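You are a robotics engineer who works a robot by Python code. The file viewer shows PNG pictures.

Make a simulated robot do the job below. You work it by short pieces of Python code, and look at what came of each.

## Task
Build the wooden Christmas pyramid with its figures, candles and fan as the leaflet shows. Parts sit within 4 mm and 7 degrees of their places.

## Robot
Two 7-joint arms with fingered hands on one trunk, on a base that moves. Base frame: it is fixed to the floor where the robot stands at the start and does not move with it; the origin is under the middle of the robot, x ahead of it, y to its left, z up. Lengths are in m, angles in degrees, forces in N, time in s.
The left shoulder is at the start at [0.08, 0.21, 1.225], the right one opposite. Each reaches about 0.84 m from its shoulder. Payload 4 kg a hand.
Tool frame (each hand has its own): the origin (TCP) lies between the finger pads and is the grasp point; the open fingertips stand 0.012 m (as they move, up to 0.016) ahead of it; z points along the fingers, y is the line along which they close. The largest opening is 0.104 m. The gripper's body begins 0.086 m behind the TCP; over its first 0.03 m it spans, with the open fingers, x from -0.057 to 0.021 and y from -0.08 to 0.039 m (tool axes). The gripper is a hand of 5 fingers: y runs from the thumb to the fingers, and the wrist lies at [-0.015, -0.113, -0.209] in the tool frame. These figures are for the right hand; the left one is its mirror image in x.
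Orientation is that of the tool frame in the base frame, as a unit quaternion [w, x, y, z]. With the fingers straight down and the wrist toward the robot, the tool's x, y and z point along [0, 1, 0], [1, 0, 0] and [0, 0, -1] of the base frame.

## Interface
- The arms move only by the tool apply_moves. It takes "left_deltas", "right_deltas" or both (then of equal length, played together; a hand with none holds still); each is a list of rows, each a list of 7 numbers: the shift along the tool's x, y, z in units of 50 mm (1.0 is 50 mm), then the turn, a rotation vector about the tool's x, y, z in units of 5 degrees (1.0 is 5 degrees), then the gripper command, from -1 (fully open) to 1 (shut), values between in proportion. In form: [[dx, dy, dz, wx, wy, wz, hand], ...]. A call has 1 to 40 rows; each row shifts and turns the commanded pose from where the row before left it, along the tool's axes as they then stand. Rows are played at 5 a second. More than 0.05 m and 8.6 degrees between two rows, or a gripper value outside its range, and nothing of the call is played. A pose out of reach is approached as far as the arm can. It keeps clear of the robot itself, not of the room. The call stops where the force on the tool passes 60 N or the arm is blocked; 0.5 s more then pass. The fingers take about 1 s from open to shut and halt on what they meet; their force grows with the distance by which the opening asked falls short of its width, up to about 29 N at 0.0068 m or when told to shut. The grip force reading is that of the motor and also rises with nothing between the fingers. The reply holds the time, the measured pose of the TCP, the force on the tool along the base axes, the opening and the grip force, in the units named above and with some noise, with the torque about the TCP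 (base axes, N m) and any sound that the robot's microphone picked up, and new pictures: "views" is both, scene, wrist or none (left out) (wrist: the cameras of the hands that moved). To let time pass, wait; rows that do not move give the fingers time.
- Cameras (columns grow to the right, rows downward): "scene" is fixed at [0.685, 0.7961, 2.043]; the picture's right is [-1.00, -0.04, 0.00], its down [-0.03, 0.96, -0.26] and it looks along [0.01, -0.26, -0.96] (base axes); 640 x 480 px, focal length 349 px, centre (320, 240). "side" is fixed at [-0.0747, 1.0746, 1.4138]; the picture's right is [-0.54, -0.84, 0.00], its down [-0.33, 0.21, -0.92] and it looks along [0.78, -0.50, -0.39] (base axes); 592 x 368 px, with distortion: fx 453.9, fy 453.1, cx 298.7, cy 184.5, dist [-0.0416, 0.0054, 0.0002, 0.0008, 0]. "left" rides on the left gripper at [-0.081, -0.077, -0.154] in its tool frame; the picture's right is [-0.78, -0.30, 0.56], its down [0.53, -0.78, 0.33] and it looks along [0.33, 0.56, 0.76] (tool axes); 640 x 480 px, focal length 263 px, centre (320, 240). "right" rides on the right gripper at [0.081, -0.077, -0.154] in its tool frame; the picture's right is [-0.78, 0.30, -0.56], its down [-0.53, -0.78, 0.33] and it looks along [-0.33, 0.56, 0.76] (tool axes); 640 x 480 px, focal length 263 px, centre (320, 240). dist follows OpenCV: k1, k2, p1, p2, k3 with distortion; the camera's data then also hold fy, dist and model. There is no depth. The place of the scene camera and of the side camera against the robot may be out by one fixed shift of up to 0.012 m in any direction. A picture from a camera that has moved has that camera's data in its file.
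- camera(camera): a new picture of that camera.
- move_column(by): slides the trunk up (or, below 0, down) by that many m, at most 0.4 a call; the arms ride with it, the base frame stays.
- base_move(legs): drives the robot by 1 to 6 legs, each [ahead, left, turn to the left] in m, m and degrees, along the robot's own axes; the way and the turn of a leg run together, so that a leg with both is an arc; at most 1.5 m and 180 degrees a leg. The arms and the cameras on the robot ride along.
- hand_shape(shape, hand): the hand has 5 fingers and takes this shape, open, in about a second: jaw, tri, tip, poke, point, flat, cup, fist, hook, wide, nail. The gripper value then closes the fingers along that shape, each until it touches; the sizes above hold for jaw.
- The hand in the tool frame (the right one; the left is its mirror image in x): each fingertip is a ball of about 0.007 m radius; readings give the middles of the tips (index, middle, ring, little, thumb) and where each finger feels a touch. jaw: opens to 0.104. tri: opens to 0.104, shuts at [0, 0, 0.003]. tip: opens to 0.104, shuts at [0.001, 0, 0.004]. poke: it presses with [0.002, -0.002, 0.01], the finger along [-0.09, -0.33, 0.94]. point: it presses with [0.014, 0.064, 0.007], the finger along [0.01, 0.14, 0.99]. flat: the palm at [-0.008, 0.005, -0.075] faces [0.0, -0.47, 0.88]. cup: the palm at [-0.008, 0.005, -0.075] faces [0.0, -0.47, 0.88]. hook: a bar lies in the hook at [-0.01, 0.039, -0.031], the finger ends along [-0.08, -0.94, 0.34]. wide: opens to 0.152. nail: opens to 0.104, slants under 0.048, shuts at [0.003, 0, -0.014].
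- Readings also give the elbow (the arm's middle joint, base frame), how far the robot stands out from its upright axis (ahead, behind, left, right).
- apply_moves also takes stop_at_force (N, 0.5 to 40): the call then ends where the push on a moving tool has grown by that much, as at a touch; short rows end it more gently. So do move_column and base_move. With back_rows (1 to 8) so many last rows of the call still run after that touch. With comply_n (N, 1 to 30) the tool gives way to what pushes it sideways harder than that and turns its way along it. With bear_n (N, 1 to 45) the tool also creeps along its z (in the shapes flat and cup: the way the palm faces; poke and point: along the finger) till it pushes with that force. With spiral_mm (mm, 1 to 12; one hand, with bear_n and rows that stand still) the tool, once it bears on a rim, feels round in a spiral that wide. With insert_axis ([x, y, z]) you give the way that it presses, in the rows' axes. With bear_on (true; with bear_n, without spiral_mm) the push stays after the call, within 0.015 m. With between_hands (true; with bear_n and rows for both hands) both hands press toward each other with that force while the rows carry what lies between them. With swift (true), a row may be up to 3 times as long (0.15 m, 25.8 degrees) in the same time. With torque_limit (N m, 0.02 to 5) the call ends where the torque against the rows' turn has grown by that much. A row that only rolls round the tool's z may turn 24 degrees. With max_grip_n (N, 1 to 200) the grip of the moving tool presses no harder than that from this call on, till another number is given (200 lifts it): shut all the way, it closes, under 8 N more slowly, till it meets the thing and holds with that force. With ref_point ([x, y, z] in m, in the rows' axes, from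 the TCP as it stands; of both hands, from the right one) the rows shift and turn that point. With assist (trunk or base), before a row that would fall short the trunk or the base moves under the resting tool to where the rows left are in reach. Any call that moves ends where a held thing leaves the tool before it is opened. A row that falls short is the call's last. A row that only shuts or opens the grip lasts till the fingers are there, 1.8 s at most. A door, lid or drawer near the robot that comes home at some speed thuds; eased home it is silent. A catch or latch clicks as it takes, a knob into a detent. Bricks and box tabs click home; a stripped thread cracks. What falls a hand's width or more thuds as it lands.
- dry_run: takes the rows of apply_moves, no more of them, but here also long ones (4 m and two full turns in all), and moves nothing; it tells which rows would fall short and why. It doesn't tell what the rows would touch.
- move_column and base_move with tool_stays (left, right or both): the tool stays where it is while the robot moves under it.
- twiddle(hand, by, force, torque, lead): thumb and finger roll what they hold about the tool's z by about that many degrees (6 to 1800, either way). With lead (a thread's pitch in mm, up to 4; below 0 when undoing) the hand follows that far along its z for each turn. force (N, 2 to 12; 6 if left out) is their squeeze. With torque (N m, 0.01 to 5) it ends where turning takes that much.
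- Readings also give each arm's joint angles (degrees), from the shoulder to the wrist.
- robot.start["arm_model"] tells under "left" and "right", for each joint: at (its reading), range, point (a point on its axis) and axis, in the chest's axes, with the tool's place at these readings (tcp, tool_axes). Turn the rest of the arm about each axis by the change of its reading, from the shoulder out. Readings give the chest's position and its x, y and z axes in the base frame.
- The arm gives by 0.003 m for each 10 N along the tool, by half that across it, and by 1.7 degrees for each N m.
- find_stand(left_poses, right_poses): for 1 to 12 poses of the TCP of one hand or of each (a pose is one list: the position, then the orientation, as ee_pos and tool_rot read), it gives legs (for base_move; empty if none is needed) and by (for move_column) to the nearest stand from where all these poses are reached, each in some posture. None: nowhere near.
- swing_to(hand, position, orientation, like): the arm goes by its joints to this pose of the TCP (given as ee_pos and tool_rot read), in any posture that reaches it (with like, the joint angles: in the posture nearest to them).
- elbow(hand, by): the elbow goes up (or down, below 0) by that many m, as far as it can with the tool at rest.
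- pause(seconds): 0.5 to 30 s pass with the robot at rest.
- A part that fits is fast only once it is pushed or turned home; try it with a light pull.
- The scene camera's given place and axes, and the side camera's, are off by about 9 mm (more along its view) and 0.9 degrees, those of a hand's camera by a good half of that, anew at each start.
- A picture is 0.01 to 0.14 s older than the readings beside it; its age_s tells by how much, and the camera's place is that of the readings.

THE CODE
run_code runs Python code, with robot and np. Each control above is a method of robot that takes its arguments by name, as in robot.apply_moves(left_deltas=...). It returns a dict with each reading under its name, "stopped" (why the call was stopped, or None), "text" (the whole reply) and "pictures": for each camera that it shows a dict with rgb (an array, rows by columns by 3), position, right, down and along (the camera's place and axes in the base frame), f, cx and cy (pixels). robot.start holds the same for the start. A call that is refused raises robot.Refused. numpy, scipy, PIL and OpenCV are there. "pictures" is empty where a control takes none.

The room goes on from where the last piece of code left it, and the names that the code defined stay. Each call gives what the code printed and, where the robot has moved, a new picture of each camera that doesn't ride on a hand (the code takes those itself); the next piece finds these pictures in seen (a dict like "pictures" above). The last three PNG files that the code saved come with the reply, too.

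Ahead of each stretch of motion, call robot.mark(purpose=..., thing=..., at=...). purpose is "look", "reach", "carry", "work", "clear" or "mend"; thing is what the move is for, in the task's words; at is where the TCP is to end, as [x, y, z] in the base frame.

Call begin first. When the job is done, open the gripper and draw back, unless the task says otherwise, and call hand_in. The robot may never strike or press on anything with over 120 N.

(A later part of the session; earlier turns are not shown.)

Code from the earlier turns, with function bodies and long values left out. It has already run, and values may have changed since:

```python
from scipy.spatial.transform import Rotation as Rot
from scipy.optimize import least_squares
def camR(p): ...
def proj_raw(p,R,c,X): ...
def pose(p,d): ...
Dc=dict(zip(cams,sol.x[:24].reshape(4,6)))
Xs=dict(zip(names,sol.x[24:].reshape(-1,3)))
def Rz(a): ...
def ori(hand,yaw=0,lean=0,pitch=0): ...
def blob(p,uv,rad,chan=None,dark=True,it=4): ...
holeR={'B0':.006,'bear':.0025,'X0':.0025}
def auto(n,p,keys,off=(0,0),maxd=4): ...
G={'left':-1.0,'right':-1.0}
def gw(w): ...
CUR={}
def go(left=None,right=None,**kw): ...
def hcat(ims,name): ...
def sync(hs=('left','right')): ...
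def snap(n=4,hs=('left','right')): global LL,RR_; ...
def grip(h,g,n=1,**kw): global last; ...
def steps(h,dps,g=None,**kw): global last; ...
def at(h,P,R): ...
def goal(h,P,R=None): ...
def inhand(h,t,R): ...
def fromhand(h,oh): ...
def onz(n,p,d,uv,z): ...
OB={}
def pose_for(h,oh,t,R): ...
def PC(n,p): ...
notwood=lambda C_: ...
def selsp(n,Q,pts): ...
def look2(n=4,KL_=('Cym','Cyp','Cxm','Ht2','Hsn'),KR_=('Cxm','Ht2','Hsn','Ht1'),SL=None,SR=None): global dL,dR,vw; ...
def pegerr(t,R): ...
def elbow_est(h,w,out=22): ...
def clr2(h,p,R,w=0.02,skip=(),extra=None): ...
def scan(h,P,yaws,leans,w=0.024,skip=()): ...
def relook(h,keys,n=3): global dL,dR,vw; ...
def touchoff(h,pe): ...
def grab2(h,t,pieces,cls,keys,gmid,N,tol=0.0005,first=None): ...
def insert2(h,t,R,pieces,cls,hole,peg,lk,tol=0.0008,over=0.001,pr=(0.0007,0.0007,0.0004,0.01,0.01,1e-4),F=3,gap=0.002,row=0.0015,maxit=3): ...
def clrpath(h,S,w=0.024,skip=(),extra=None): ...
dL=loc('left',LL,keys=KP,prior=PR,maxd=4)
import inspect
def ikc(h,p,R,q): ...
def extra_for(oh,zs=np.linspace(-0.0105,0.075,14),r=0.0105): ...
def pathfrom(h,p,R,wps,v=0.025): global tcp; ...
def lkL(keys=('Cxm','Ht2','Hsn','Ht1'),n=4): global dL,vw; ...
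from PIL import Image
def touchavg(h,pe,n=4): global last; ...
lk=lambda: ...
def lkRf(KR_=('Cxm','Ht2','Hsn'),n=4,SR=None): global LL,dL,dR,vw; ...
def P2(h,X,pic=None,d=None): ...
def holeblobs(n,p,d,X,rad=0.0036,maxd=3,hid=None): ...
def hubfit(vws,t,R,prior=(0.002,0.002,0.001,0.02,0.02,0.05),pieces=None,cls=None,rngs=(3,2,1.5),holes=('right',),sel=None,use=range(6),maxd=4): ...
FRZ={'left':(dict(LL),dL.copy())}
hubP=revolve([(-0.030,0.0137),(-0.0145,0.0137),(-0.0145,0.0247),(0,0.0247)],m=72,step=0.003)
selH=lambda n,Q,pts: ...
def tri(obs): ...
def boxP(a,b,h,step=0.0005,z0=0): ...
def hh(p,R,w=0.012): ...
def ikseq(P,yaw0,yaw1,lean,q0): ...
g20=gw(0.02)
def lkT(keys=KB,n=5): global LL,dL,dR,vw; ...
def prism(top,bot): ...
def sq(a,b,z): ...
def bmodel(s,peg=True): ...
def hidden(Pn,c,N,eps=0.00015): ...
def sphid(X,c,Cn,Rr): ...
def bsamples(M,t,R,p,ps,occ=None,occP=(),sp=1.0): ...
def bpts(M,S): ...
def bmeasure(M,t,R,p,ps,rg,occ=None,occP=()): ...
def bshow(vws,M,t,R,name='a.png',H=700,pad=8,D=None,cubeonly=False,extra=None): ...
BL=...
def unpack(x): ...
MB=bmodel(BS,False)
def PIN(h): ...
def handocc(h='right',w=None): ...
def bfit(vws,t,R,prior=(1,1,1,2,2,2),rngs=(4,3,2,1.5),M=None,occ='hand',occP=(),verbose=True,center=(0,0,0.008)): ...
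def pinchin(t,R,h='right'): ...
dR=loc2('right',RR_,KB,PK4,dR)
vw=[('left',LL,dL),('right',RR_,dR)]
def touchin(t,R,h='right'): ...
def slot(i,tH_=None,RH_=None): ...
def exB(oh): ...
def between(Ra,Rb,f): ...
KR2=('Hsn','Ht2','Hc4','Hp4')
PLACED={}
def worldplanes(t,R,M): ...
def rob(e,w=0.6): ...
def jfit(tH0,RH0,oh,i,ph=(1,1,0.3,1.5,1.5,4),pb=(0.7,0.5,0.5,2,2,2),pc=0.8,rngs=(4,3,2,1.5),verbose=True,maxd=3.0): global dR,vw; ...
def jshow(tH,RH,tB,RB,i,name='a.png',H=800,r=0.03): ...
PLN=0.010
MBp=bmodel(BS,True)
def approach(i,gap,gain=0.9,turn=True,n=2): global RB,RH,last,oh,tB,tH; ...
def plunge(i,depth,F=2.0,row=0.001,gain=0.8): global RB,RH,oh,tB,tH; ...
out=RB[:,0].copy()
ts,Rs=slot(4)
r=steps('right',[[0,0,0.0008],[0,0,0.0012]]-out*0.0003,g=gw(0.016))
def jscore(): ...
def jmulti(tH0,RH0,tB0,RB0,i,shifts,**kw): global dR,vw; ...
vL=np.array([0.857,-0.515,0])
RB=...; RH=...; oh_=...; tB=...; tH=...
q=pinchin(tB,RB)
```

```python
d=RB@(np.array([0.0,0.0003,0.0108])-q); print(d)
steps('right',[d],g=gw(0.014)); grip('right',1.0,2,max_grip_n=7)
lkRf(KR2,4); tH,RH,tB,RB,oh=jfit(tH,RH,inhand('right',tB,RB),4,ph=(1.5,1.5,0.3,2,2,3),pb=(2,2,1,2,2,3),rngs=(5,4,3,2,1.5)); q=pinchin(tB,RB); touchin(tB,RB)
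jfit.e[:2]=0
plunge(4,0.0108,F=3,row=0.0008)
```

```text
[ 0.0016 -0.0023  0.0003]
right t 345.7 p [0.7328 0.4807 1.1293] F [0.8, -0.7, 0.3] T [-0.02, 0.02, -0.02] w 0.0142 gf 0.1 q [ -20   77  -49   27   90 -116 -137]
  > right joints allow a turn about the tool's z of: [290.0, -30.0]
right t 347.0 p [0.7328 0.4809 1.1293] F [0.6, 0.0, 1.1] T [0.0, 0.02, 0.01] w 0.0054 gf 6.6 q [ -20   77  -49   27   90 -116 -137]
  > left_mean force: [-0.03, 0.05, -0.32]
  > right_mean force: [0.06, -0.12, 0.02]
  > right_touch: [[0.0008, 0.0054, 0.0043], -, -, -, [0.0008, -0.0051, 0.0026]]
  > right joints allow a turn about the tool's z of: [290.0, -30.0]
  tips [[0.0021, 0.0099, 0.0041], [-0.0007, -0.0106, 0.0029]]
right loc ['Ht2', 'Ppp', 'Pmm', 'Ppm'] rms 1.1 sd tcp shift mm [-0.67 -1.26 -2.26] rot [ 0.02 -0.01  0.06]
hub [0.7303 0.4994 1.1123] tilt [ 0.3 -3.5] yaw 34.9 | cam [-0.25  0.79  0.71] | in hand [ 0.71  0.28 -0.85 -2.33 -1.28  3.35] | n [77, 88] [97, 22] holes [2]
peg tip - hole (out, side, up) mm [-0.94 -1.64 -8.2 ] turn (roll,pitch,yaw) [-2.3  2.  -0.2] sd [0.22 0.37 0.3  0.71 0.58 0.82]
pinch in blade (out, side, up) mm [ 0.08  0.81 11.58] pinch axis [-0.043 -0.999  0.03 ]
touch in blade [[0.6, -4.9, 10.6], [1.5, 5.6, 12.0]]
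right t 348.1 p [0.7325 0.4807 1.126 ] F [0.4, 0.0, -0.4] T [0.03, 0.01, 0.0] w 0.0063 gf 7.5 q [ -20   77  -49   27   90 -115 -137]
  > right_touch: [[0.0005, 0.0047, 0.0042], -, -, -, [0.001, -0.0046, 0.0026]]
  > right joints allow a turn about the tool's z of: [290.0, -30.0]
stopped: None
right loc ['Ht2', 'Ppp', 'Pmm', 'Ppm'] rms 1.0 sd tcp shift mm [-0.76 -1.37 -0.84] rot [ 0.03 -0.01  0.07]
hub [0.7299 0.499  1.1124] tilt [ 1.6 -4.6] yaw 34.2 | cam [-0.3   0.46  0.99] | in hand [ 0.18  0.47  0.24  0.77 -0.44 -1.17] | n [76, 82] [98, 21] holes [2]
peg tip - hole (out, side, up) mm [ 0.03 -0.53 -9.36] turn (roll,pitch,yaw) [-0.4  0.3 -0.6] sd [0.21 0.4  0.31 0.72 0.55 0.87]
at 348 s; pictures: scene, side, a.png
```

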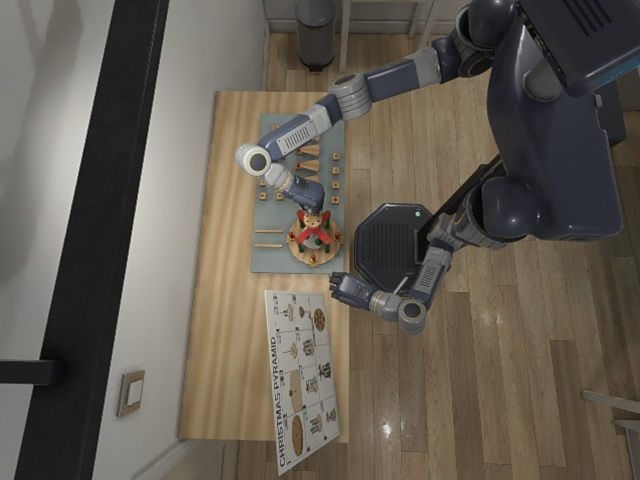

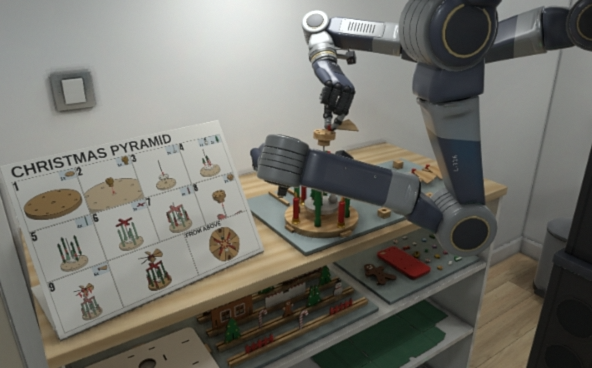

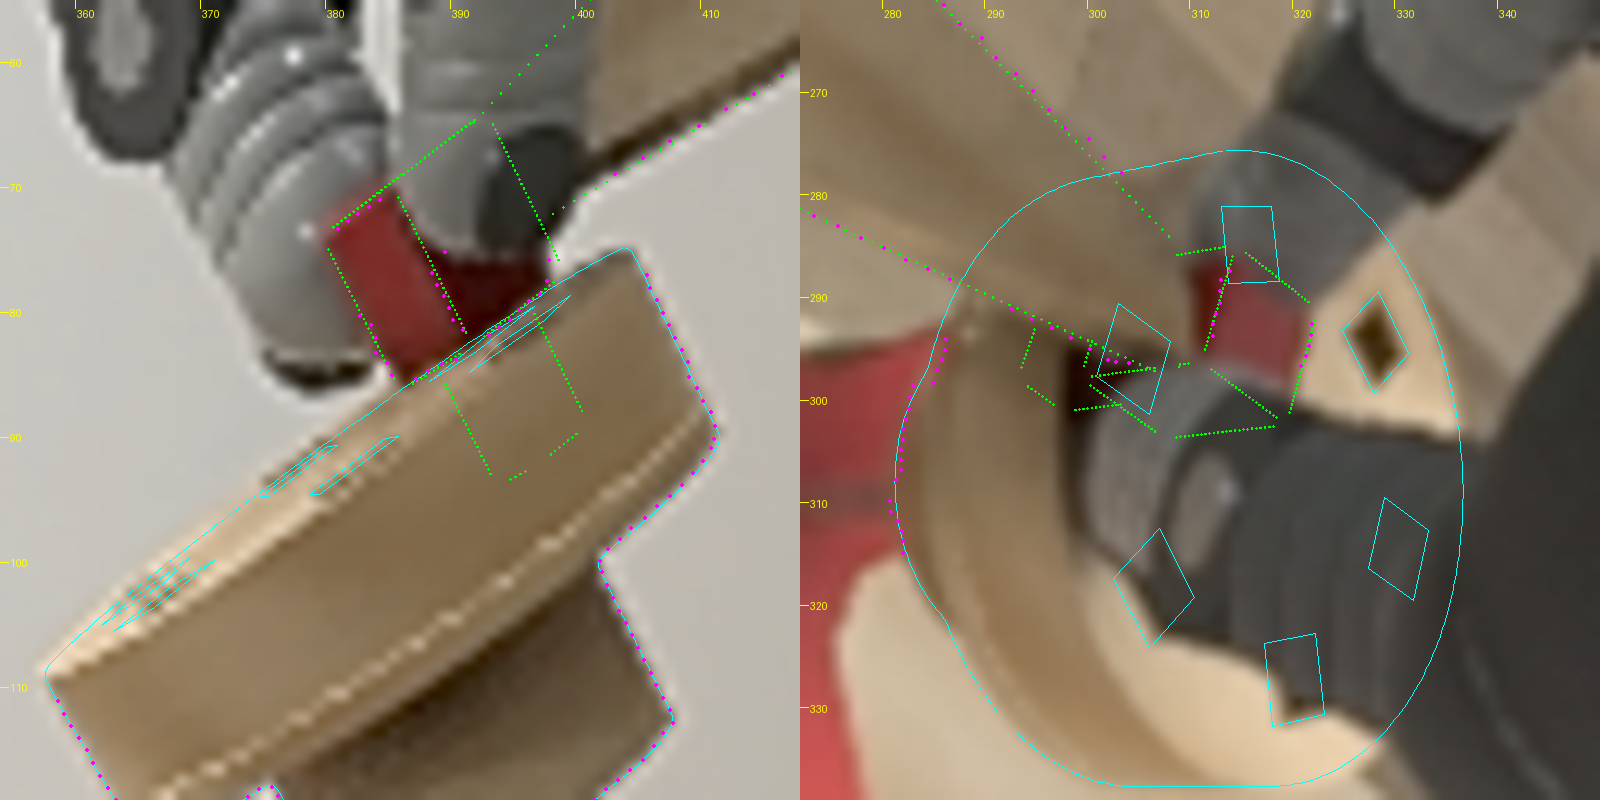

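```python
steps('right',[[0,0,-0.0006]]*2,stop_at_force=2.5)
robot.mark(purpose='clear',thing='blade',at=(CUR['right'][0]+[0,-0.01,0.035]).round(4).tolist())
steps('right',[out*0.0005+[0,0,0.0003]]*2,g=gw(0.019))
lkRf(KR2,4); ts,Rs=slot(4); tH,RH,tB,RB,_=jmulti(tH,RH,ts,Rs,4,[(vL*a*0.6,vL*a) for a in (-0.002,0,0.002)],ph=(1.5,1.5,0.3,2,2,3),pb=(2,2,1,2,3,3),rngs=(5,4,3,2,1.5)); jshow(tH,RH,tB,RB,4,r=0.025)
PLACED[4]=(tB,RB)
def fanOB():
    for j,(t_,R_) in PLACED.items():
        for s in (-1,0,1): OB['bl%d%+d'%(j,s)]=(t_+R_@[0,0,0.007],t_+R_@[0.069 if s else 0.072,s*0.0185,0.0078+s*0.0097],0.006)
fanOB()
sync(); p0,R0=CUR['right']
Rg=ori('right',-88.9,-15,0); kB='k1'; PBg=np.array([0.002,0,0.0100]); ph=at('right',BL[kB][0]+BL[kB][1]@PBg+[0,0,0.028],Rg)
wr=[(p0+[0,-0.005,0.04],R0,gw(0.019)),(np.array([0.74,0.36,1.17]),ori('right',120,-15),g20),(np.array([0.76,0.22,1.12]),ori('right',40,-5),g20),(np.array([0.78,0.11,1.04]),ori('right',-40,-5),g20),(ph+[0,0,0.02],Rg,g20),(ph,Rg,g20)]
S=go(right=wr,v=0.04,w=8,blend=0.02,dry=True); clrpath('right',S['right'],0.02)
```

```text
right t 349.3 p [0.7328 0.4813 1.1251] F [0.0, 0.4, 1.8] T [0.05, 0.0, -0.01] w 0.0064 gf 7.3 q [ -20   77  -49   27   90 -115 -137]
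STOPPED: stopped in row 2 (right hand): the force on the tool changed by as much as was asked; the commanded pose now lies on the row's line, as far along as the tool got
  > right_touch: [[0.0012, 0.0044, 0.0029], -, -, -, [0.0006, -0.0046, 0.0031]]
  > right joints allow a turn about the tool's z of: [290.0, -30.0]
  > stopped in row 2 (right hand): the force on the tool changed by as much as was asked; the commanded pose now lies on the row's line, as far along as the tool got
right t 350.9 p [0.7333 0.4807 1.1254] F [0.4, 1.0, -0.3] T [0.02, 0.0, 0.01] w 0.0189 gf 0.0 q [ -20   77  -49   27   90 -115 -137]
  > right joints allow a turn about the tool's z of: [290.0, -30.0]
right loc ['Ht2', 'Ppp', 'Pmm', 'Ppm'] rms 1.3 sd tcp shift mm [-1.05 -2.12 -0.71] rot [ 0.02 -0.01  0.07]
  start [-1.   0.6 -0. ] score 274 [0.7301 0.5002 1.1124] [-0.6 -0.5 -9.3  0.3  1.7 -0.4]
  start [ 0. -0.  0.] score 272 [0.7302 0.5001 1.1124] [-0.6 -0.6 -9.3  0.5  1.6 -0.6]
  start [ 1.  -0.6  0. ] score 269 [0.7305 0.5    1.1123] [-0.6 -0.5 -9.3  0.5  1.6 -0.5]
hub [0.7301 0.5002 1.1124] tilt [ 2.1 -4.5] yaw 34.0 | cam [-0.65  0.87  0.95] | in hand [ 0.92  1.82 -0.22 -0.13  1.66 -0.63] | n [86, 125] [98, 21] holes [2]
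peg tip - hole (out, side, up) mm [-0.6  -0.52 -9.33] turn (roll,pitch,yaw) [ 0.3  1.7 -0.4] sd [0.19 0.38 0.3  0.74 0.56 0.82]
37 rows; every row is in reach
right fingertips at the last pose, as now bent (base frame): [[0.803, 0.041, 0.945], [0.807, 0.061, 0.997], [0.793, 0.065, 1.009], [0.784, 0.066, 1.018], [0.802, 0.075, 0.946]]
right [(12, 'bl4+1'), (30, 'bl4+1'), (29, 'bl4+1'), (28, 'bl4+1'), (28, 'bl4+1'), (31, 'bl4+1'), (38, 'bl4+1'), (41, 'bl4+1'), (46, 'bl4+1'), (52, 'bl4+1'), (58, 'bl4+1'), (66, 'bl4+1'), (74, 'bl4+1'), (82, 'bl4+1'), (89, 'bl4+1'), (99, 'bl4+1'), (111, 'bl4+1'), (126, 'bl4+1'), (141, 'bl4+1'), (156, 'bl4+1'), (169, 'bl4+1'), (183, 'bl4+1'), (178, 'bl4+0'), (168, 'bl4+0'), (160, 'bl4+0'), (155, 'bl4+0'), (151, 'bl4+1'), (148, 'bl4+1'), (151, 'bl4+1'), (157, 'bl4+1'), (165, 'bl4+1'), (181, 'bl4+1'), (188, 'bl4+1'), (189, 'bl4+1'), (197, 'bl4+1'), (207, 'bl4+1'), (205, 'bl4+1')]
at 351 s; pictures: scene, side, a.png
```

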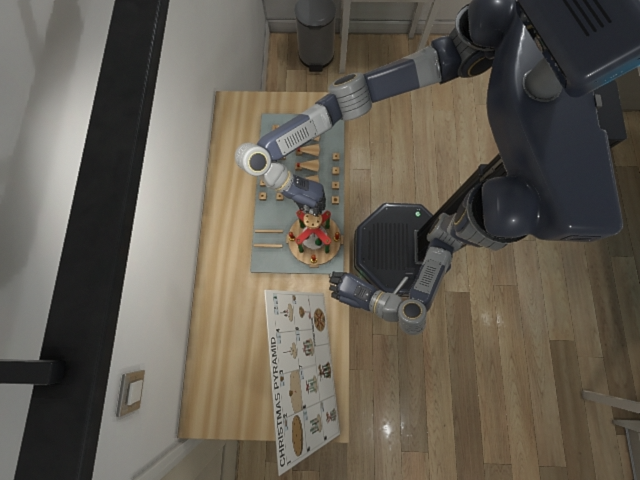

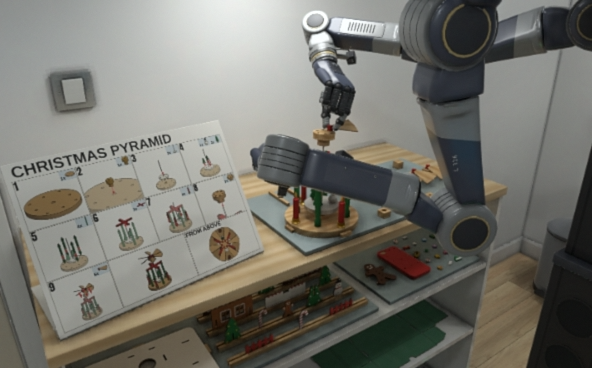

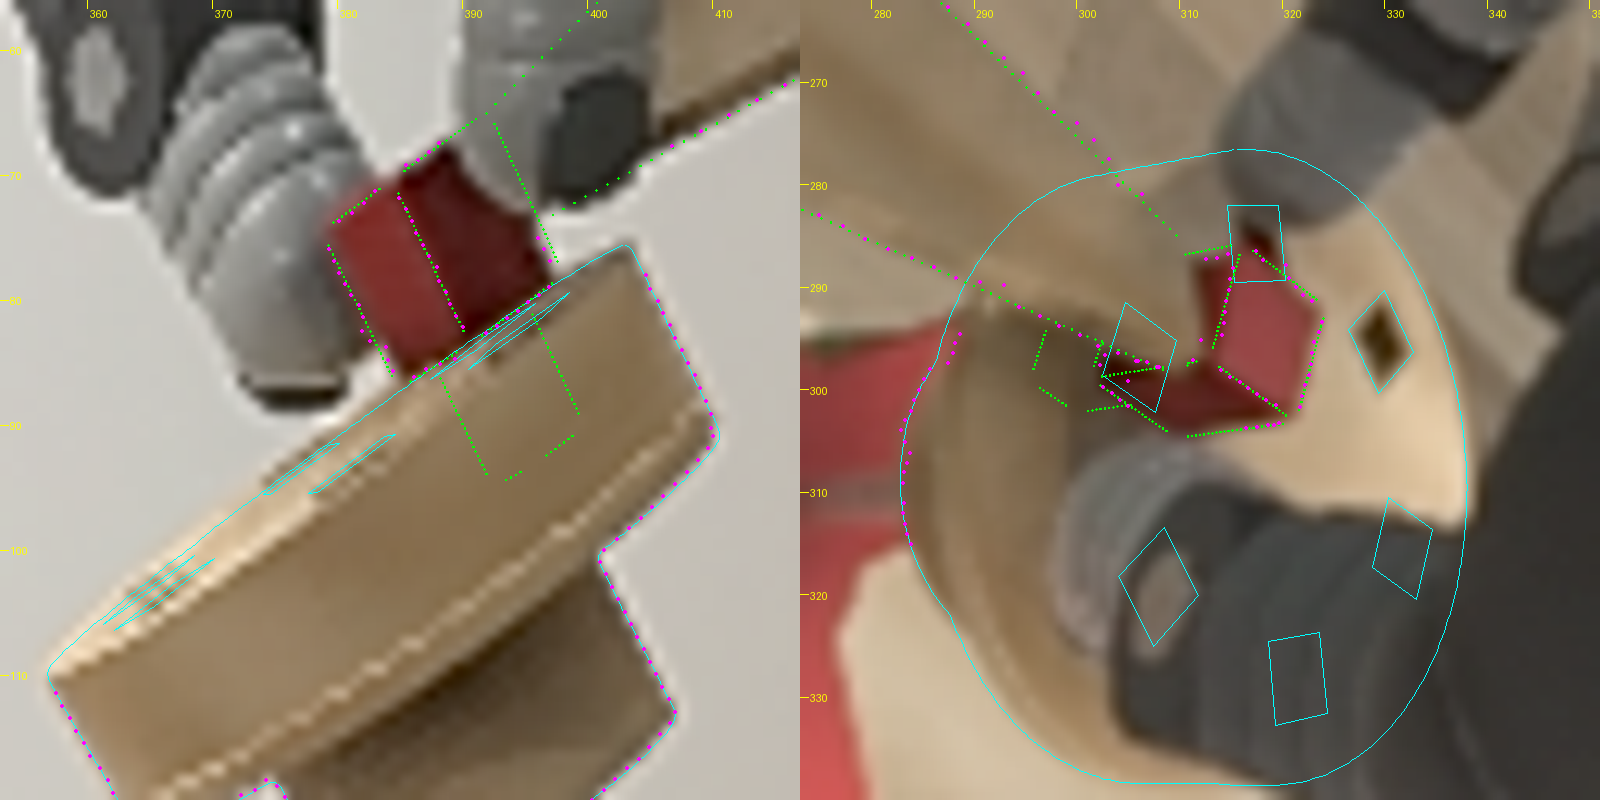

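```python
robot.mark(purpose='reach',thing='blade',at=(ph-[0,0,0.028]).round(4).tolist())
r=go(right=wr,v=0.04,w=8,blend=0.02); print(r['stopped']); sync()
KT=['Hp1','Hp2','Hp3','Hp4','Hc1','Hc2','Hc3','Hc4','Hsn','Ht1','Ht2']
lkRf(KT,5)
Image.fromarray(np.clip(RR_['rgb'],0,255).astype(np.uint8)).resize((1280,960),Image.LANCZOS).save('b.png')
BL['k1'][0]=np.array([0.8035,0.0590,0.908]); BL['k1'][1]=Rz(181.1)@Rot.from_rotvec([0,np.radians(2.7),0]).as_matrix()
if dR is None: dR=np.zeros(6); vw=[('left',LL,dL),('right',RR_,dR)]
tB,RB=bfit(vw[1:],*BL['k1'],prior=(2,2,0.2,0.7,1,1.5),rngs=(6,4,3,2,1.5)); pinchin(tB,RB); bshow(vw[1:],MB,tB,RB,D=bfit.D,pad=30)
```

```text
right t 359.4 p [0.8044 0.0597 0.949 ] F [0.8, 0.9, 1.2] T [0.01, 0.0, 0.01] w 0.0189 gf 0.1 q [  15   45  -40   54   -7 -111   93]
  > right joints allow a turn about the tool's z of: [40.0, -180.0]
None
right no loc
blade t [0.8028 0.0614 0.9079] yaw/pitch/roll [-178.48    2.74    0.24] dx [ 0.62 -2.43 -0.04  0.22  0.04  0.42] sd [0.23 0.16 0.2  0.63 0.82 0.4 ] n [(65, 22, 0)]
pinch in blade (out, side, up) mm [-2.25  1.58 37.77] pinch axis [ 0.004  1.    -0.005]
at 359 s; pictures: scene, side, b.png, a.png
```

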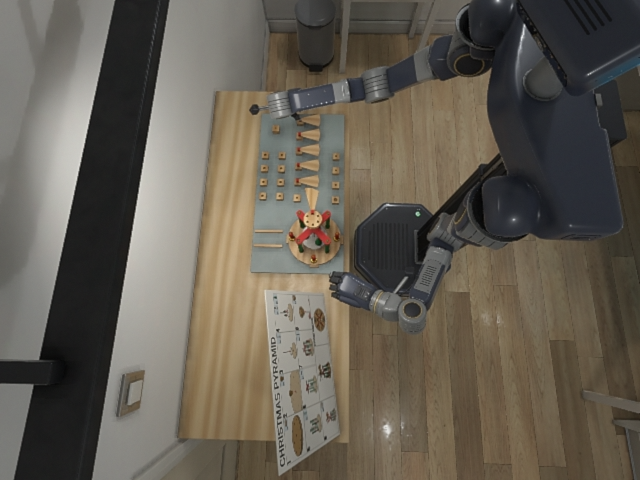

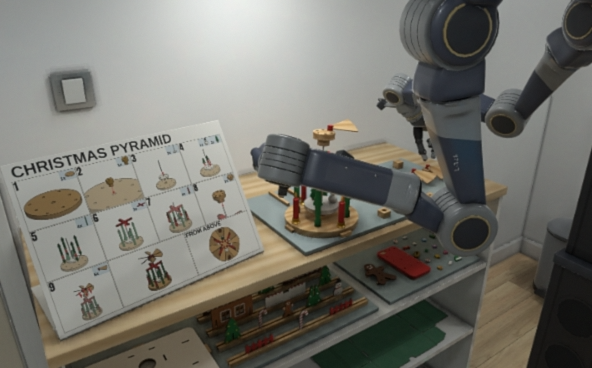

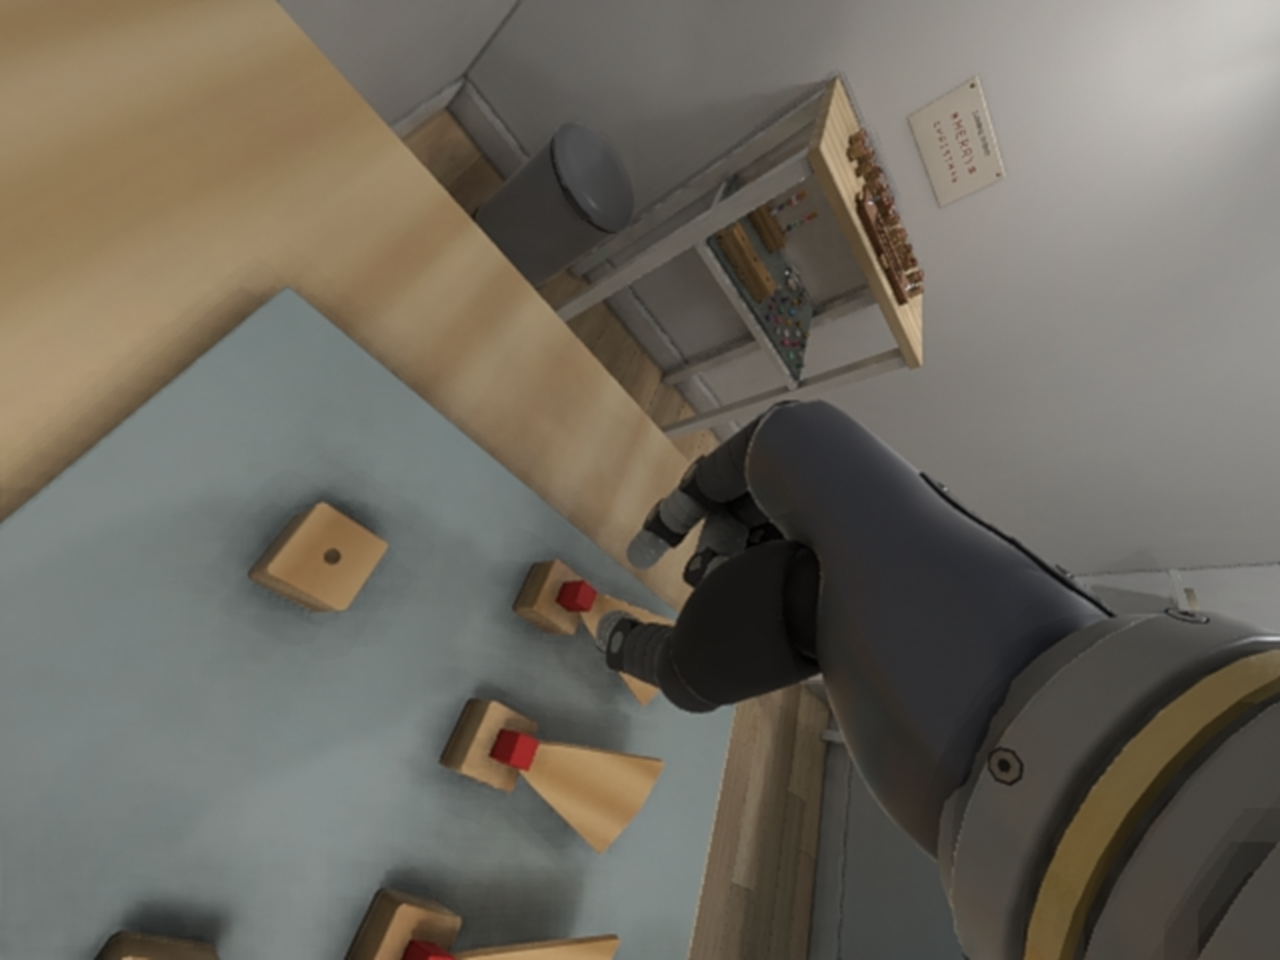

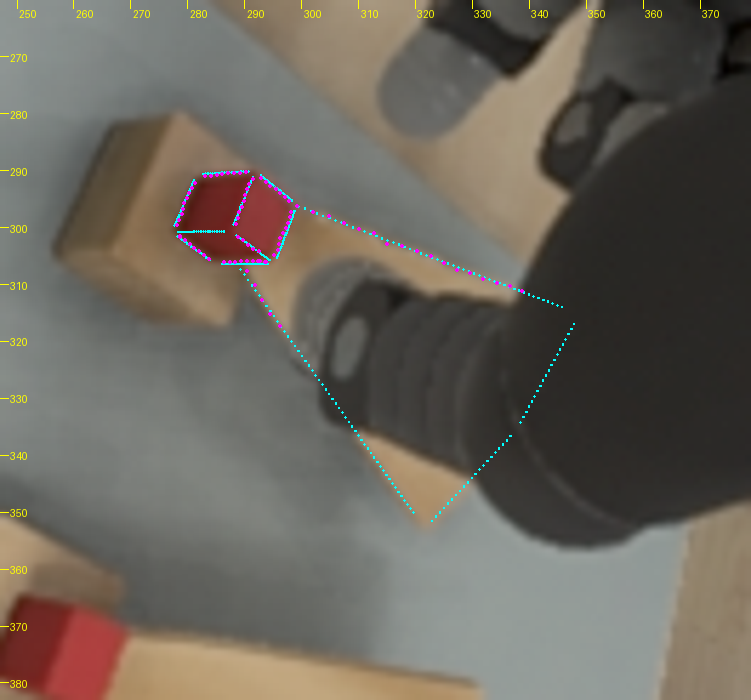

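```python
for i in range(1,7): BL['k%d'%i]=[np.array([0.7976+0.00118*(6-i),0.3589-0.05997*(6-i),0.9079]),Rz(181.1)@Rot.from_rotvec([0,np.radians(2.6),0]).as_matrix()]
print({k:Xs[k].round(4) for k in ['Sbot','Stop','Mpm','Mmm']}, onz('right',RR_,np.zeros(6),np.array(blob(RR_,(166.5,278),6,chan=0)),0.9076))
def locB(ks,holes=(),rngs=(6,4,3,2,1.5),prior=1.5,d0=None):
    global dR,vw
    x=np.zeros(3+3*len(ks)); Rc,c=pose(RR_,Dc['right']); 
    if d0 is not None: x[:3]=Rc@d0[:3]*1000
    o=auto('right',RR_,list(holes),maxd=4)
    def PB_(x,j): return BL[ks[j]][0],BL[ks[j]][1]@Rot.from_rotvec(np.radians(x[3+3*j:6+3*j])).as_matrix()
    for rg in rngs:
        dR=np.r_[camR(RR_).T@x[:3]/1000,0,0,0]; occ=handocc(); ps=(Rc,c+x[:3]/1000)
        D=[bmeasure(MB,*PB_(x,j),RR_,ps,rg,occ) for j in range(len(ks))]
        def f(x):
            ps=(Rc,c+x[:3]/1000); out=[]
            for j,(S,tg) in enumerate(D):
                t,R=PB_(x,j)
                if len(S): out.append(rob(((proj_raw(RR_,*ps,t+bpts(MB,S)@R.T)-tg)*S[:,4:6]).sum(1)/0.5,0.4))
            if o: out.append(rob((proj_raw(RR_,*ps,np.array([Xs[k] for k in o]))-np.array(list(o.values()))).ravel()/0.25,1.5))
            return np.concatenate(out+[x[:3]/prior,x[3:]/0.7])
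        s=least_squares(f,x); x=s.x
    dR=np.r_[camR(RR_).T@x[:3]/1000,0,0,0]; vw=[('left',LL,dL),('right',RR_,dR)]
    print('locB shift',x[:3].round(2),'sd',np.sqrt(np.diag(np.linalg.inv(s.jac.T@s.jac)))[:3].round(2),'n',[len(d[0]) for d in D],list(o),'turns',x[3:].round(1))
    return PB_(x,0)
tB,RB=locB(['k1','k2','k3']); pinchin(tB,RB); k1hov=(dict(RR_),dR.copy())
Xs['Hsp']=onz('right',RR_,dR,np.array(blob(RR_,(166.5,278),6,chan=0)),0.9076); holeR['Hsp']=0.0027; print(Xs['Hsp'])
hcat([bshow(vw[1:],MB,*BL[k],pad=15,H=500,name='x.png') or Image.open('x.png').copy() for k in ('k1','k2')],'a.png')
```

```text
{'Sbot': array([0.8903, 0.0957, 0.9341]), 'Stop': array([0.8898, 0.096 , 1.0937]), 'Mpm': array([0.9503, 0.0225, 0.8903]), 'Mmm': array([0.642 , 0.0178, 0.8903])} [0.8885 0.0969 0.9076]
locB shift [ 0.39 -2.65 -0.41] sd [0.28 0.09 0.35] n [88, 145, 77] [] turns [-0.  -0.1  0.3  0.3 -0.2 -0.2  0.  -0.1 -0.1]
pinch in blade (out, side, up) mm [-1.82  1.71 37.42] pinch axis [ 0.002  1.    -0.   ]
[0.889  0.0944 0.9076]
at 359 s; pictures: x.png, a.png
```

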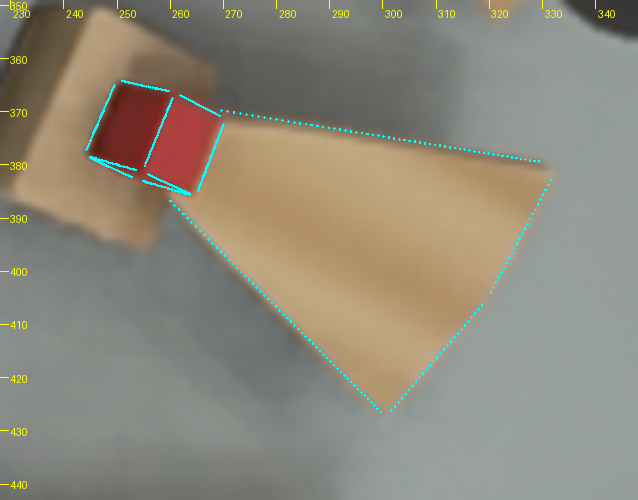

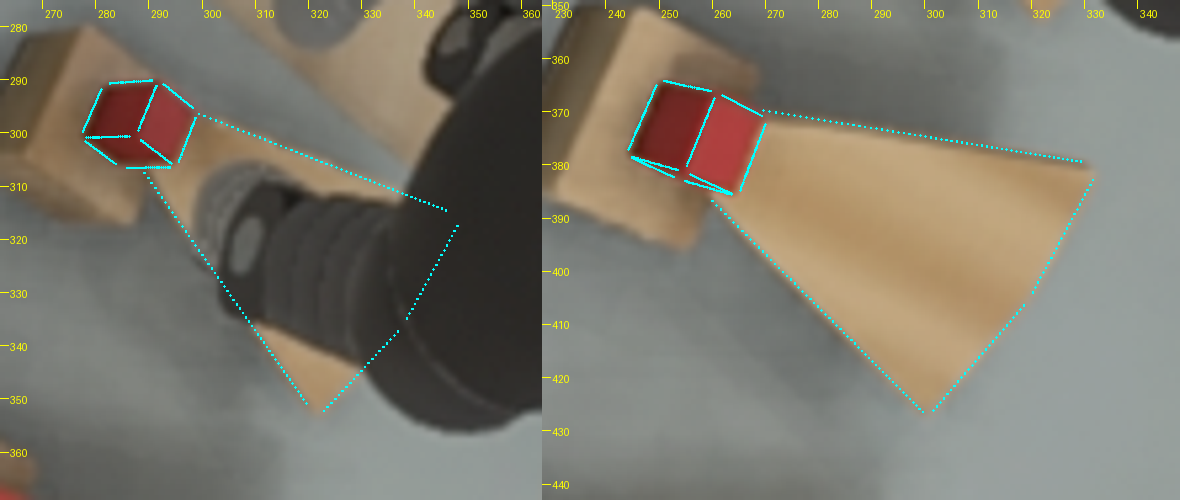

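```python
PBg=np.array([0.0008,-0.0004,0.0103])
def downto(k,ks,PBg,Rg,holes=(),g=None,tol=(0.8,0.4,0.5),maxit=2):
    global tB,RB
    g=g20 if g is None else g
    pg,_=goal('right',tB+RB@PBg,Rg); go(right=[(pg,Rg,g)],v=0.014); sync()
    for it in range(maxit+1):
        d0=dR.copy(); snap(5,('right',)); tB,RB=locB(ks,holes,rngs=(4,3,2,1.5),d0=d0); q=pinchin(tB,RB); e=PBg-q
        if (np.abs(e)*1000<tol).all() or it==maxit: break
        assert np.abs(e).max()<0.004
        steps('right',[RB@e*0.9],g=gw(0.016) if it==0 else G['right'])
    bshow(vw[1:],MB,tB,RB,pad=30)
downto('k1',['k1','k2','k3'],PBg,Rg,('Hsp',))
```

```text
right t 360.5 p [0.8023 0.0607 0.9197] F [-0.3, -0.6, 0.3] T [0.0, 0.01, -0.01] w 0.0189 gf 0.1 q [  14   44  -40   50   -8 -107   95]
  > right joints allow a turn about the tool's z of: [30.0, -180.0]
locB shift [ 0.44 -1.81  1.22] sd [0.19 0.12 0.28] n [72, 144, 0] ['Hsp'] turns [ 0.1 -0.1  0.   0.6 -0.1 -0.4  0.   0.   0. ]
pinch in blade (out, side, up) mm [ 1.42 -0.14  9.85] pinch axis [-0.002  1.    -0.003]
at 361 s; pictures: scene, side, a.png
```

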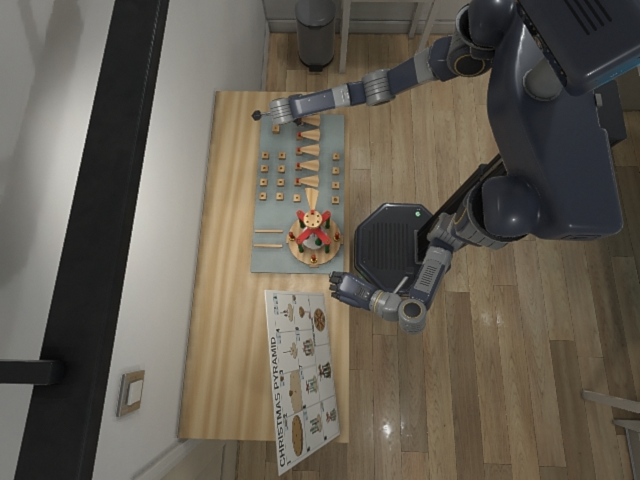

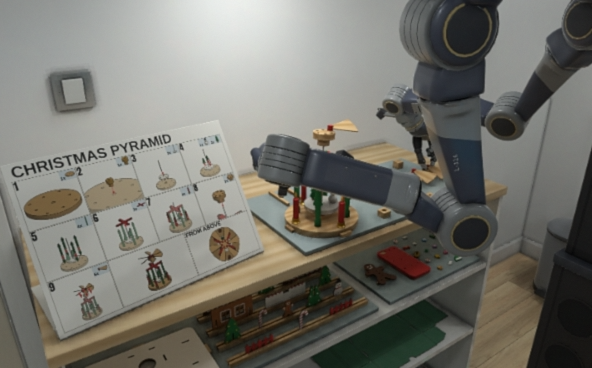

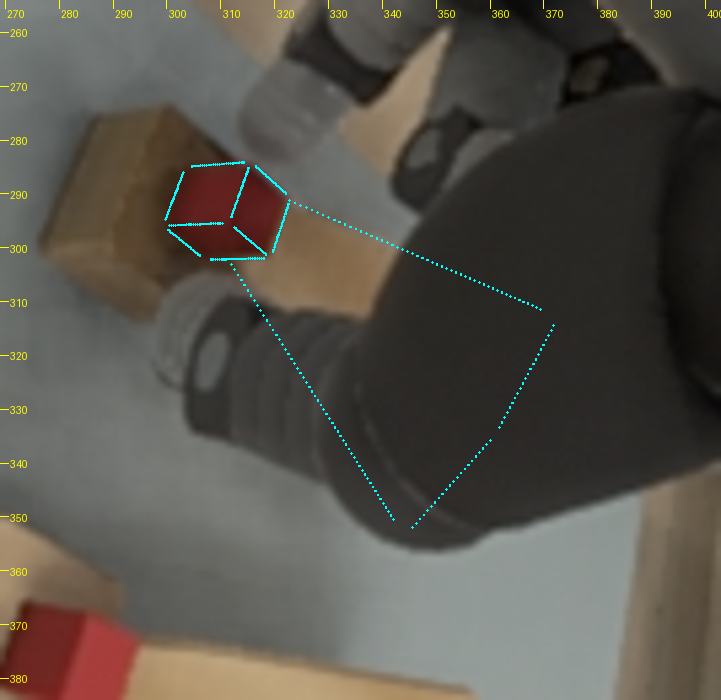

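```python
def takeblade(ks,holes=(),N=9,tgt=None):
    global tB,RB,oh
    grip('right',1.0,2,max_grip_n=N); d0=dR.copy(); snap(4,('right',)); locB(ks[1:],holes,rngs=(3,2,1.5),d0=d0) if len(ks)>1 else None
    tB,RB=bfit(vw[1:],tB,RB,prior=(0.4,0.8,0.3,2,1.5,1.5)); q=pinchin(tB,RB); touchin(tB,RB); oh=inhand('right',tB,RB)
    assert q[2]<0.0118 and abs(q[1])<0.0016
    robot.mark(purpose='carry',thing='blade',at=np.round(tgt,4).tolist())
    sync(); p0,R0=CUR['right']; go(right=[(p0+[0,0,0.028],R0,1.0)],v=0.012); sync(); snap(4,('right',))
    tB,RB=bfit(vw[1:],*fromhand('right',oh),prior=(0.4,0.4,0.4,2,2,1.5),M=MBp,rngs=(4,3,2,1.5)); q=pinchin(tB,RB); touchin(tB,RB); oh=inhand('right',tB,RB); bshow(vw[1:],MBp,tB,RB,D=bfit.D,pad=30)
takeblade(['k1','k2'],('Hsp',),tgt=slot(0)[0]+[0,0,0.013])
# hub as the left camera sees it now
snap(4,('left',)); rgb=LL['rgb']; LL=dict(FRZ['left'][0]); LL['rgb']=rgb
tH2,RH2=hubfit([('left',LL,dL)],tH,RH,prior=(0.0005,0.0005,0.0003,0.01,0.01,0.001),pieces=hubP,cls='wood',holes=(),sel=lambda n,Q,pts:Q[:,2]<-0.001)
t4,R4=bfit([('left',LL,dL)],*PLACED[4],prior=(0.5,1,0.3,1,1,4),occ=None); bshow([('left',LL,dL)],MB,t4,R4,D=bfit.D,pad=40,name='b.png')
```

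```text
right t 362.2 p [0.8024 0.0606 0.9199] F [-0.3, -0.6, -0.2] T [0.0, -0.02, 0.03] w 0.0056 gf 9.3 q [  14   44  -40   50   -8 -107   95]
  > left_mean force: [-0.13, 0.04, 0.02]
  > right_mean force: [0.0, -0.13, 0.11]
  > right_touch: [[0.001, 0.0057, 0.0041], -, -, -, [-0.0003, -0.0051, 0.0033]]
  > right joints allow a turn about the tool's z of: [30.0, -180.0]
  tips [[0.0014, 0.0088, 0.0042], [0.0004, -0.0105, 0.0029]]
locB shift [ 0.48 -1.7   1.1 ] sd [0.16 0.11 0.3 ] n [143] ['Hsp'] turns [ 0.6 -0.2 -0.3]
blade t [0.8035 0.0591 0.9078] yaw/pitch/roll [-178.99    2.36   -0.2 ] dx [-0.05 -0.04 -0.06 -0.29 -0.1  -0.13] sd [0.25 0.24 0.25 1.78 1.03 0.74] n [(34, 7, 0)]
pinch in blade (out, side, up) mm [ 1.33 -0.12  9.99] pinch axis [-0.004  1.     0.002]
touch in blade [[0.4, 5.9, 9.0], [1.4, -4.9, 10.1]]
right t 363.5 p [0.8018 0.061  0.9487] F [0.1, 0.5, -0.3] T [0.01, -0.02, 0.01] w 0.0055 gf 8.5 q [  16   45  -42   54   -6 -112   94]
  > right_touch: [[0.0011, 0.0058, 0.0043], -, -, -, [0.0005, -0.0045, 0.0029]]
  > right joints allow a turn about the tool's z of: [40.0, -190.0]
blade t [0.8024 0.0597 0.9371] yaw/pitch/roll [-179.8     2.08   -0.78] dx [ 0.5  -0.06  0.51 -0.55 -0.38 -0.81] sd [0.3  0.27 0.28 1.67 1.08 0.74] n [(15, 1, 6)]
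pinch in blade (out, side, up) mm [ 0.84 -0.06  9.48] pinch axis [-0.019  1.     0.012]
touch in blade [[-0.3, 6.0, 8.3], [0.1, -4.3, 9.7]]
hub t [0.7305 0.501  1.1124] tilt [ 1.96 -4.48] yaw 34.02 sd [0.41 0.26 0.15] [0.35 0.43 0.06] n [97] holes [] bias [0.07]
blade t [0.7319 0.4838 1.1116] yaw/pitch/roll [-86.21   5.98   0.53] dx [-0.28  1.   -0.12  1.96 -0.41  0.23] sd [0.42 0.54 0.1  0.41 0.17 0.38] n [(69, 56, 0)]
at 364 s; pictures: scene, side, a.png, b.png
```

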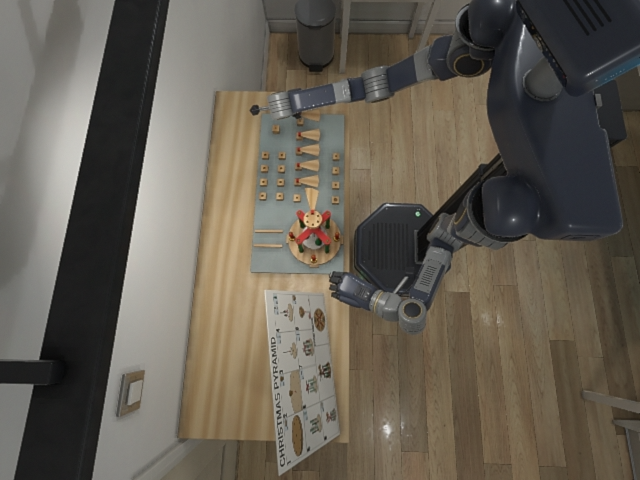

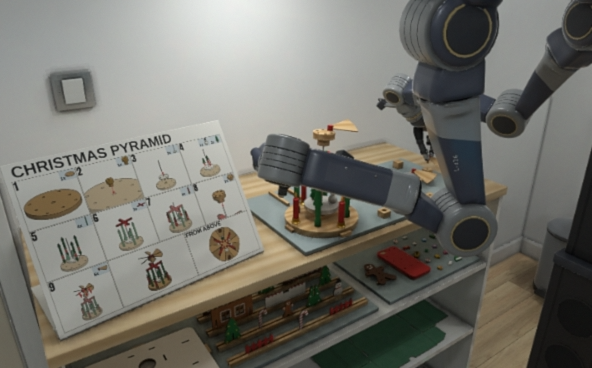

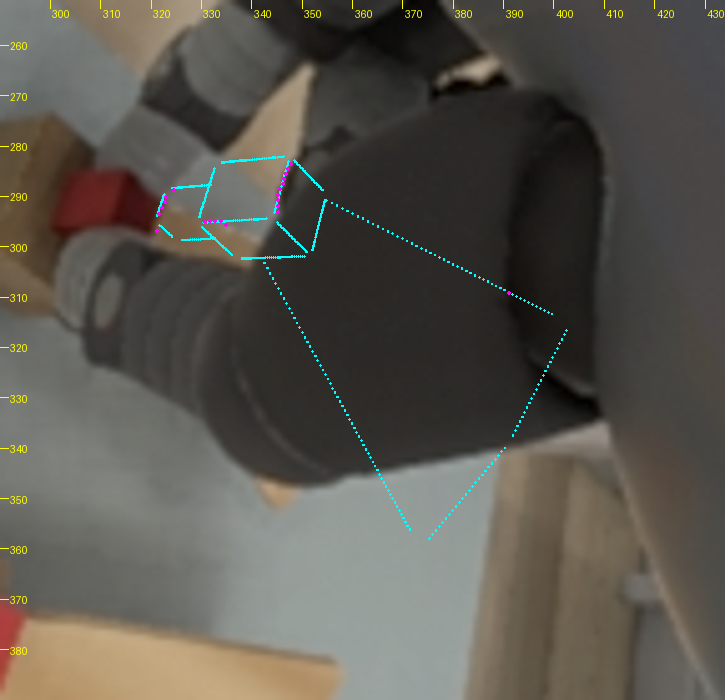

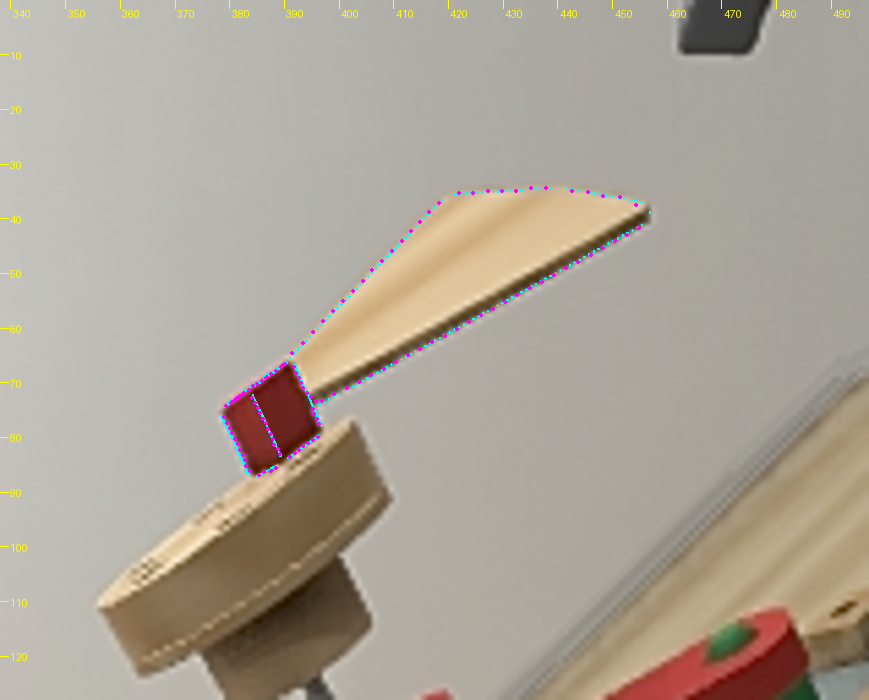

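```python
src=inspect.getsource(takeblade).replace("global tB,RB,oh","global tB,RB,oh,vw").replace("sync(); snap(4,('right',))\n","sync(); snap(4,('right',)); vw=[('left',LL,dL),('right',RR_,dR)]\n"); assert 'vw=[' in src; exec(src)
snap(4,('right',)); vw=[('left',LL,dL),('right',RR_,dR)]
t_,R_=fromhand('right',oh); c0=np.array([0,0,0.008]); Ro=R_@Rot.from_rotvec(np.radians([0.55,0.38,0.81])).as_matrix(); to=t_+R_@c0-Ro@(np.array([0.5,-0.06,0.51])/1000+c0)
tB,RB=bfit(vw[1:],to,Ro,prior=(0.4,0.4,0.4,2,2,1.5),M=MBp,rngs=(4,3,2,1.5)); q=pinchin(tB,RB); touchin(tB,RB); oh=inhand('right',tB,RB); bshow(vw[1:],MBp,tB,RB,D=bfit.D,pad=30)
PLACED[4]=(t4,R4); tH,RH=tH2,RH2; fanOB()
ts,Rs=slot(0); pP,RP=pose_for('right',oh,ts+Rs[:,2]*(PLN+0.010),Rs); print(pP,ts); sync(); p0,R0=CUR['right']
def yawto(R,a): return Rz(a)@R
wp=[(np.array([0.79,0.09,1.03]),yawto(R0,35),1),(np.array([0.77,0.22,1.15]),yawto(R0,115),1),(np.array([0.765,0.40,1.185]),yawto(RP,-25),1),(pP+[0.003,-0.005,0.025],RP,1),(pP,RP,1)]
S=go(right=wp,v=0.03,w=7.5,blend=0.02,dry=True); clrpath('right',S['right'],0.01,extra=exB(oh)); print(min(hh(s[0],s[1]) for s in S['right']))
```

```text
blade t [0.8029 0.0597 0.9367] yaw/pitch/roll [-177.63    2.92   -1.25] dx [ 0.11 -0.03  0.03 -1.11  0.44  1.37] sd [0.26 0.23 0.29 1.06 0.84 0.76] n [(34, 7, 17)]
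pinch in blade (out, side, up) mm [ 1.2  -0.16  9.97] pinch axis [0.019 1.    0.022]
touch in blade [[0.4, 6.0, 8.8], [0.3, -4.3, 10.1]]
[0.7456 0.508  1.1456] [0.7445 0.5105 1.1126]
31 rows; every row is in reach
right fingertips at the last pose, as now bent (base frame): [[0.743, 0.516, 1.142], [0.744, 0.495, 1.203], [0.756, 0.499, 1.214], [0.766, 0.502, 1.223], [0.753, 0.5, 1.142]]
right [(197, 'bl4+1'), (187, 'bl4+1'), (182, 'bl4+1'), (181, 'bl4+1'), (174, 'bl4+1'), (155, 'bl4+1'), (138, 'bl4+1'), (127, 'bl4+1'), (122, 'bl4+1'), (123, 'bl4+1'), (129, 'bl4+1'), (137, 'bl4+1'), (147, 'bl4+0'), (159, 'bl4+0'), (173, 'bl4+0'), (164, 'bl4+1'), (149, 'bl4+1'), (132, 'bl4+1'), (116, 'bl4+1'), (101, 'bl4+1'), (89, 'bl4+1'), (76, 'bl4+1'), (63, 'bl4+1'), (53, 'bl4+1'), (42, 'bl4+1'), (35, 'bl4+1'), (31, 'bl4+1'), (30, 'bl4+1'), (29, 'hub'), (12, 'hub'), (0, 'hub')]
0.1238262075597638
at 364 s; pictures: scene, side, a.png
```

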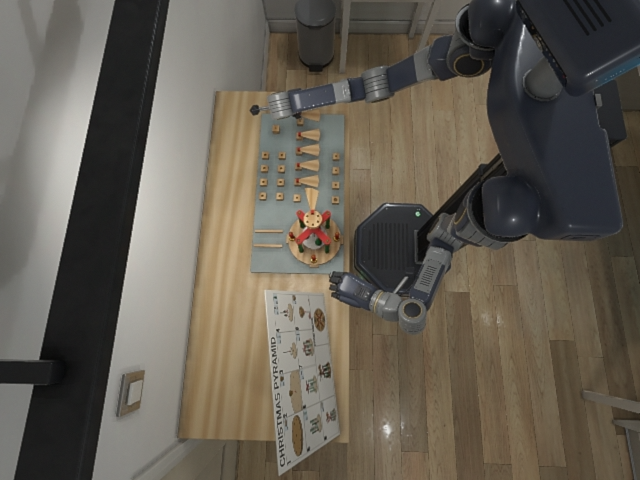

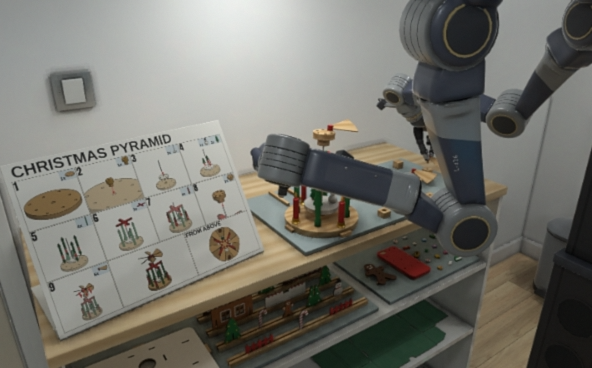

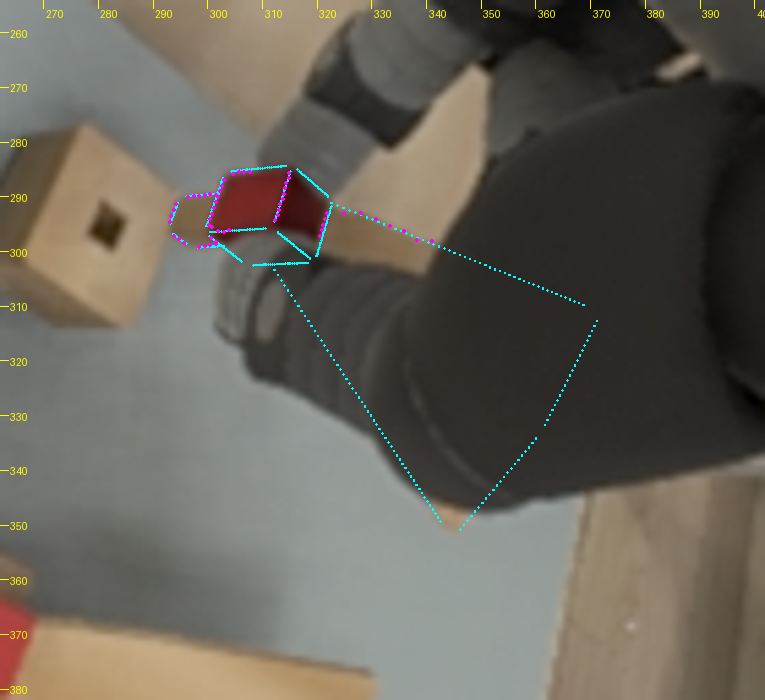

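```python
r=go(right=wp,v=0.03,w=7.5,blend=0.02); print(r['stopped']); sync()
KR2=('Hsn','Ht2','Hc4','Hp4')
dR=np.zeros(6); lkRf(KR2,5)
tH,RH,tB,RB,oh1=jfit(tH,RH,oh,0,pb=(0.5,0.5,0.5,2,2,2),rngs=(5,4,3,2,1.5)); jshow(tH,RH,tB,RB,0); pinchin(tB,RB)
```

```text
right t 370.2 p [0.7471 0.5078 1.1465] F [0.8, 1.1, 0.6] T [0.01, -0.01, 0.01] w 0.005 gf 9.2 q [ -1  63 -52  71  82 -79 -70]
  > right_touch: [[0.0009, 0.0049, 0.0039], -, -, -, [0.0014, -0.0052, 0.0038]]
  > right joints allow a turn about the tool's z of: [160.0, -110.0]
None
right loc ['Pmp', 'Pmm', 'Ppm'] rms 0.9 sd tcp shift mm [-1.24 -1.02 -0.45] rot [ 0.    0.01 -0.02]
hub [0.7305 0.5004 1.1124] tilt [ 0.5 -4.1] yaw 33.9 | cam [ 0.06  0.77 -0.13] | in hand [-0.29 -0.02 -0.16 -0.19  1.1  -1.13] | n [91, 57] [97, 50] holes [0, 1, 2, 3, 5]
peg tip - hole (out, side, up) mm [-0.08 -0.25  9.82] turn (roll,pitch,yaw) [ 0.7  2.1 -1.4] sd [0.17 0.19 0.2  0.73 0.41 0.57]
pinch in blade (out, side, up) mm [ 1.45 -0.18 10.1 ] pinch axis [-0.001  1.     0.025]
at 370 s; pictures: scene, side, a.png
```

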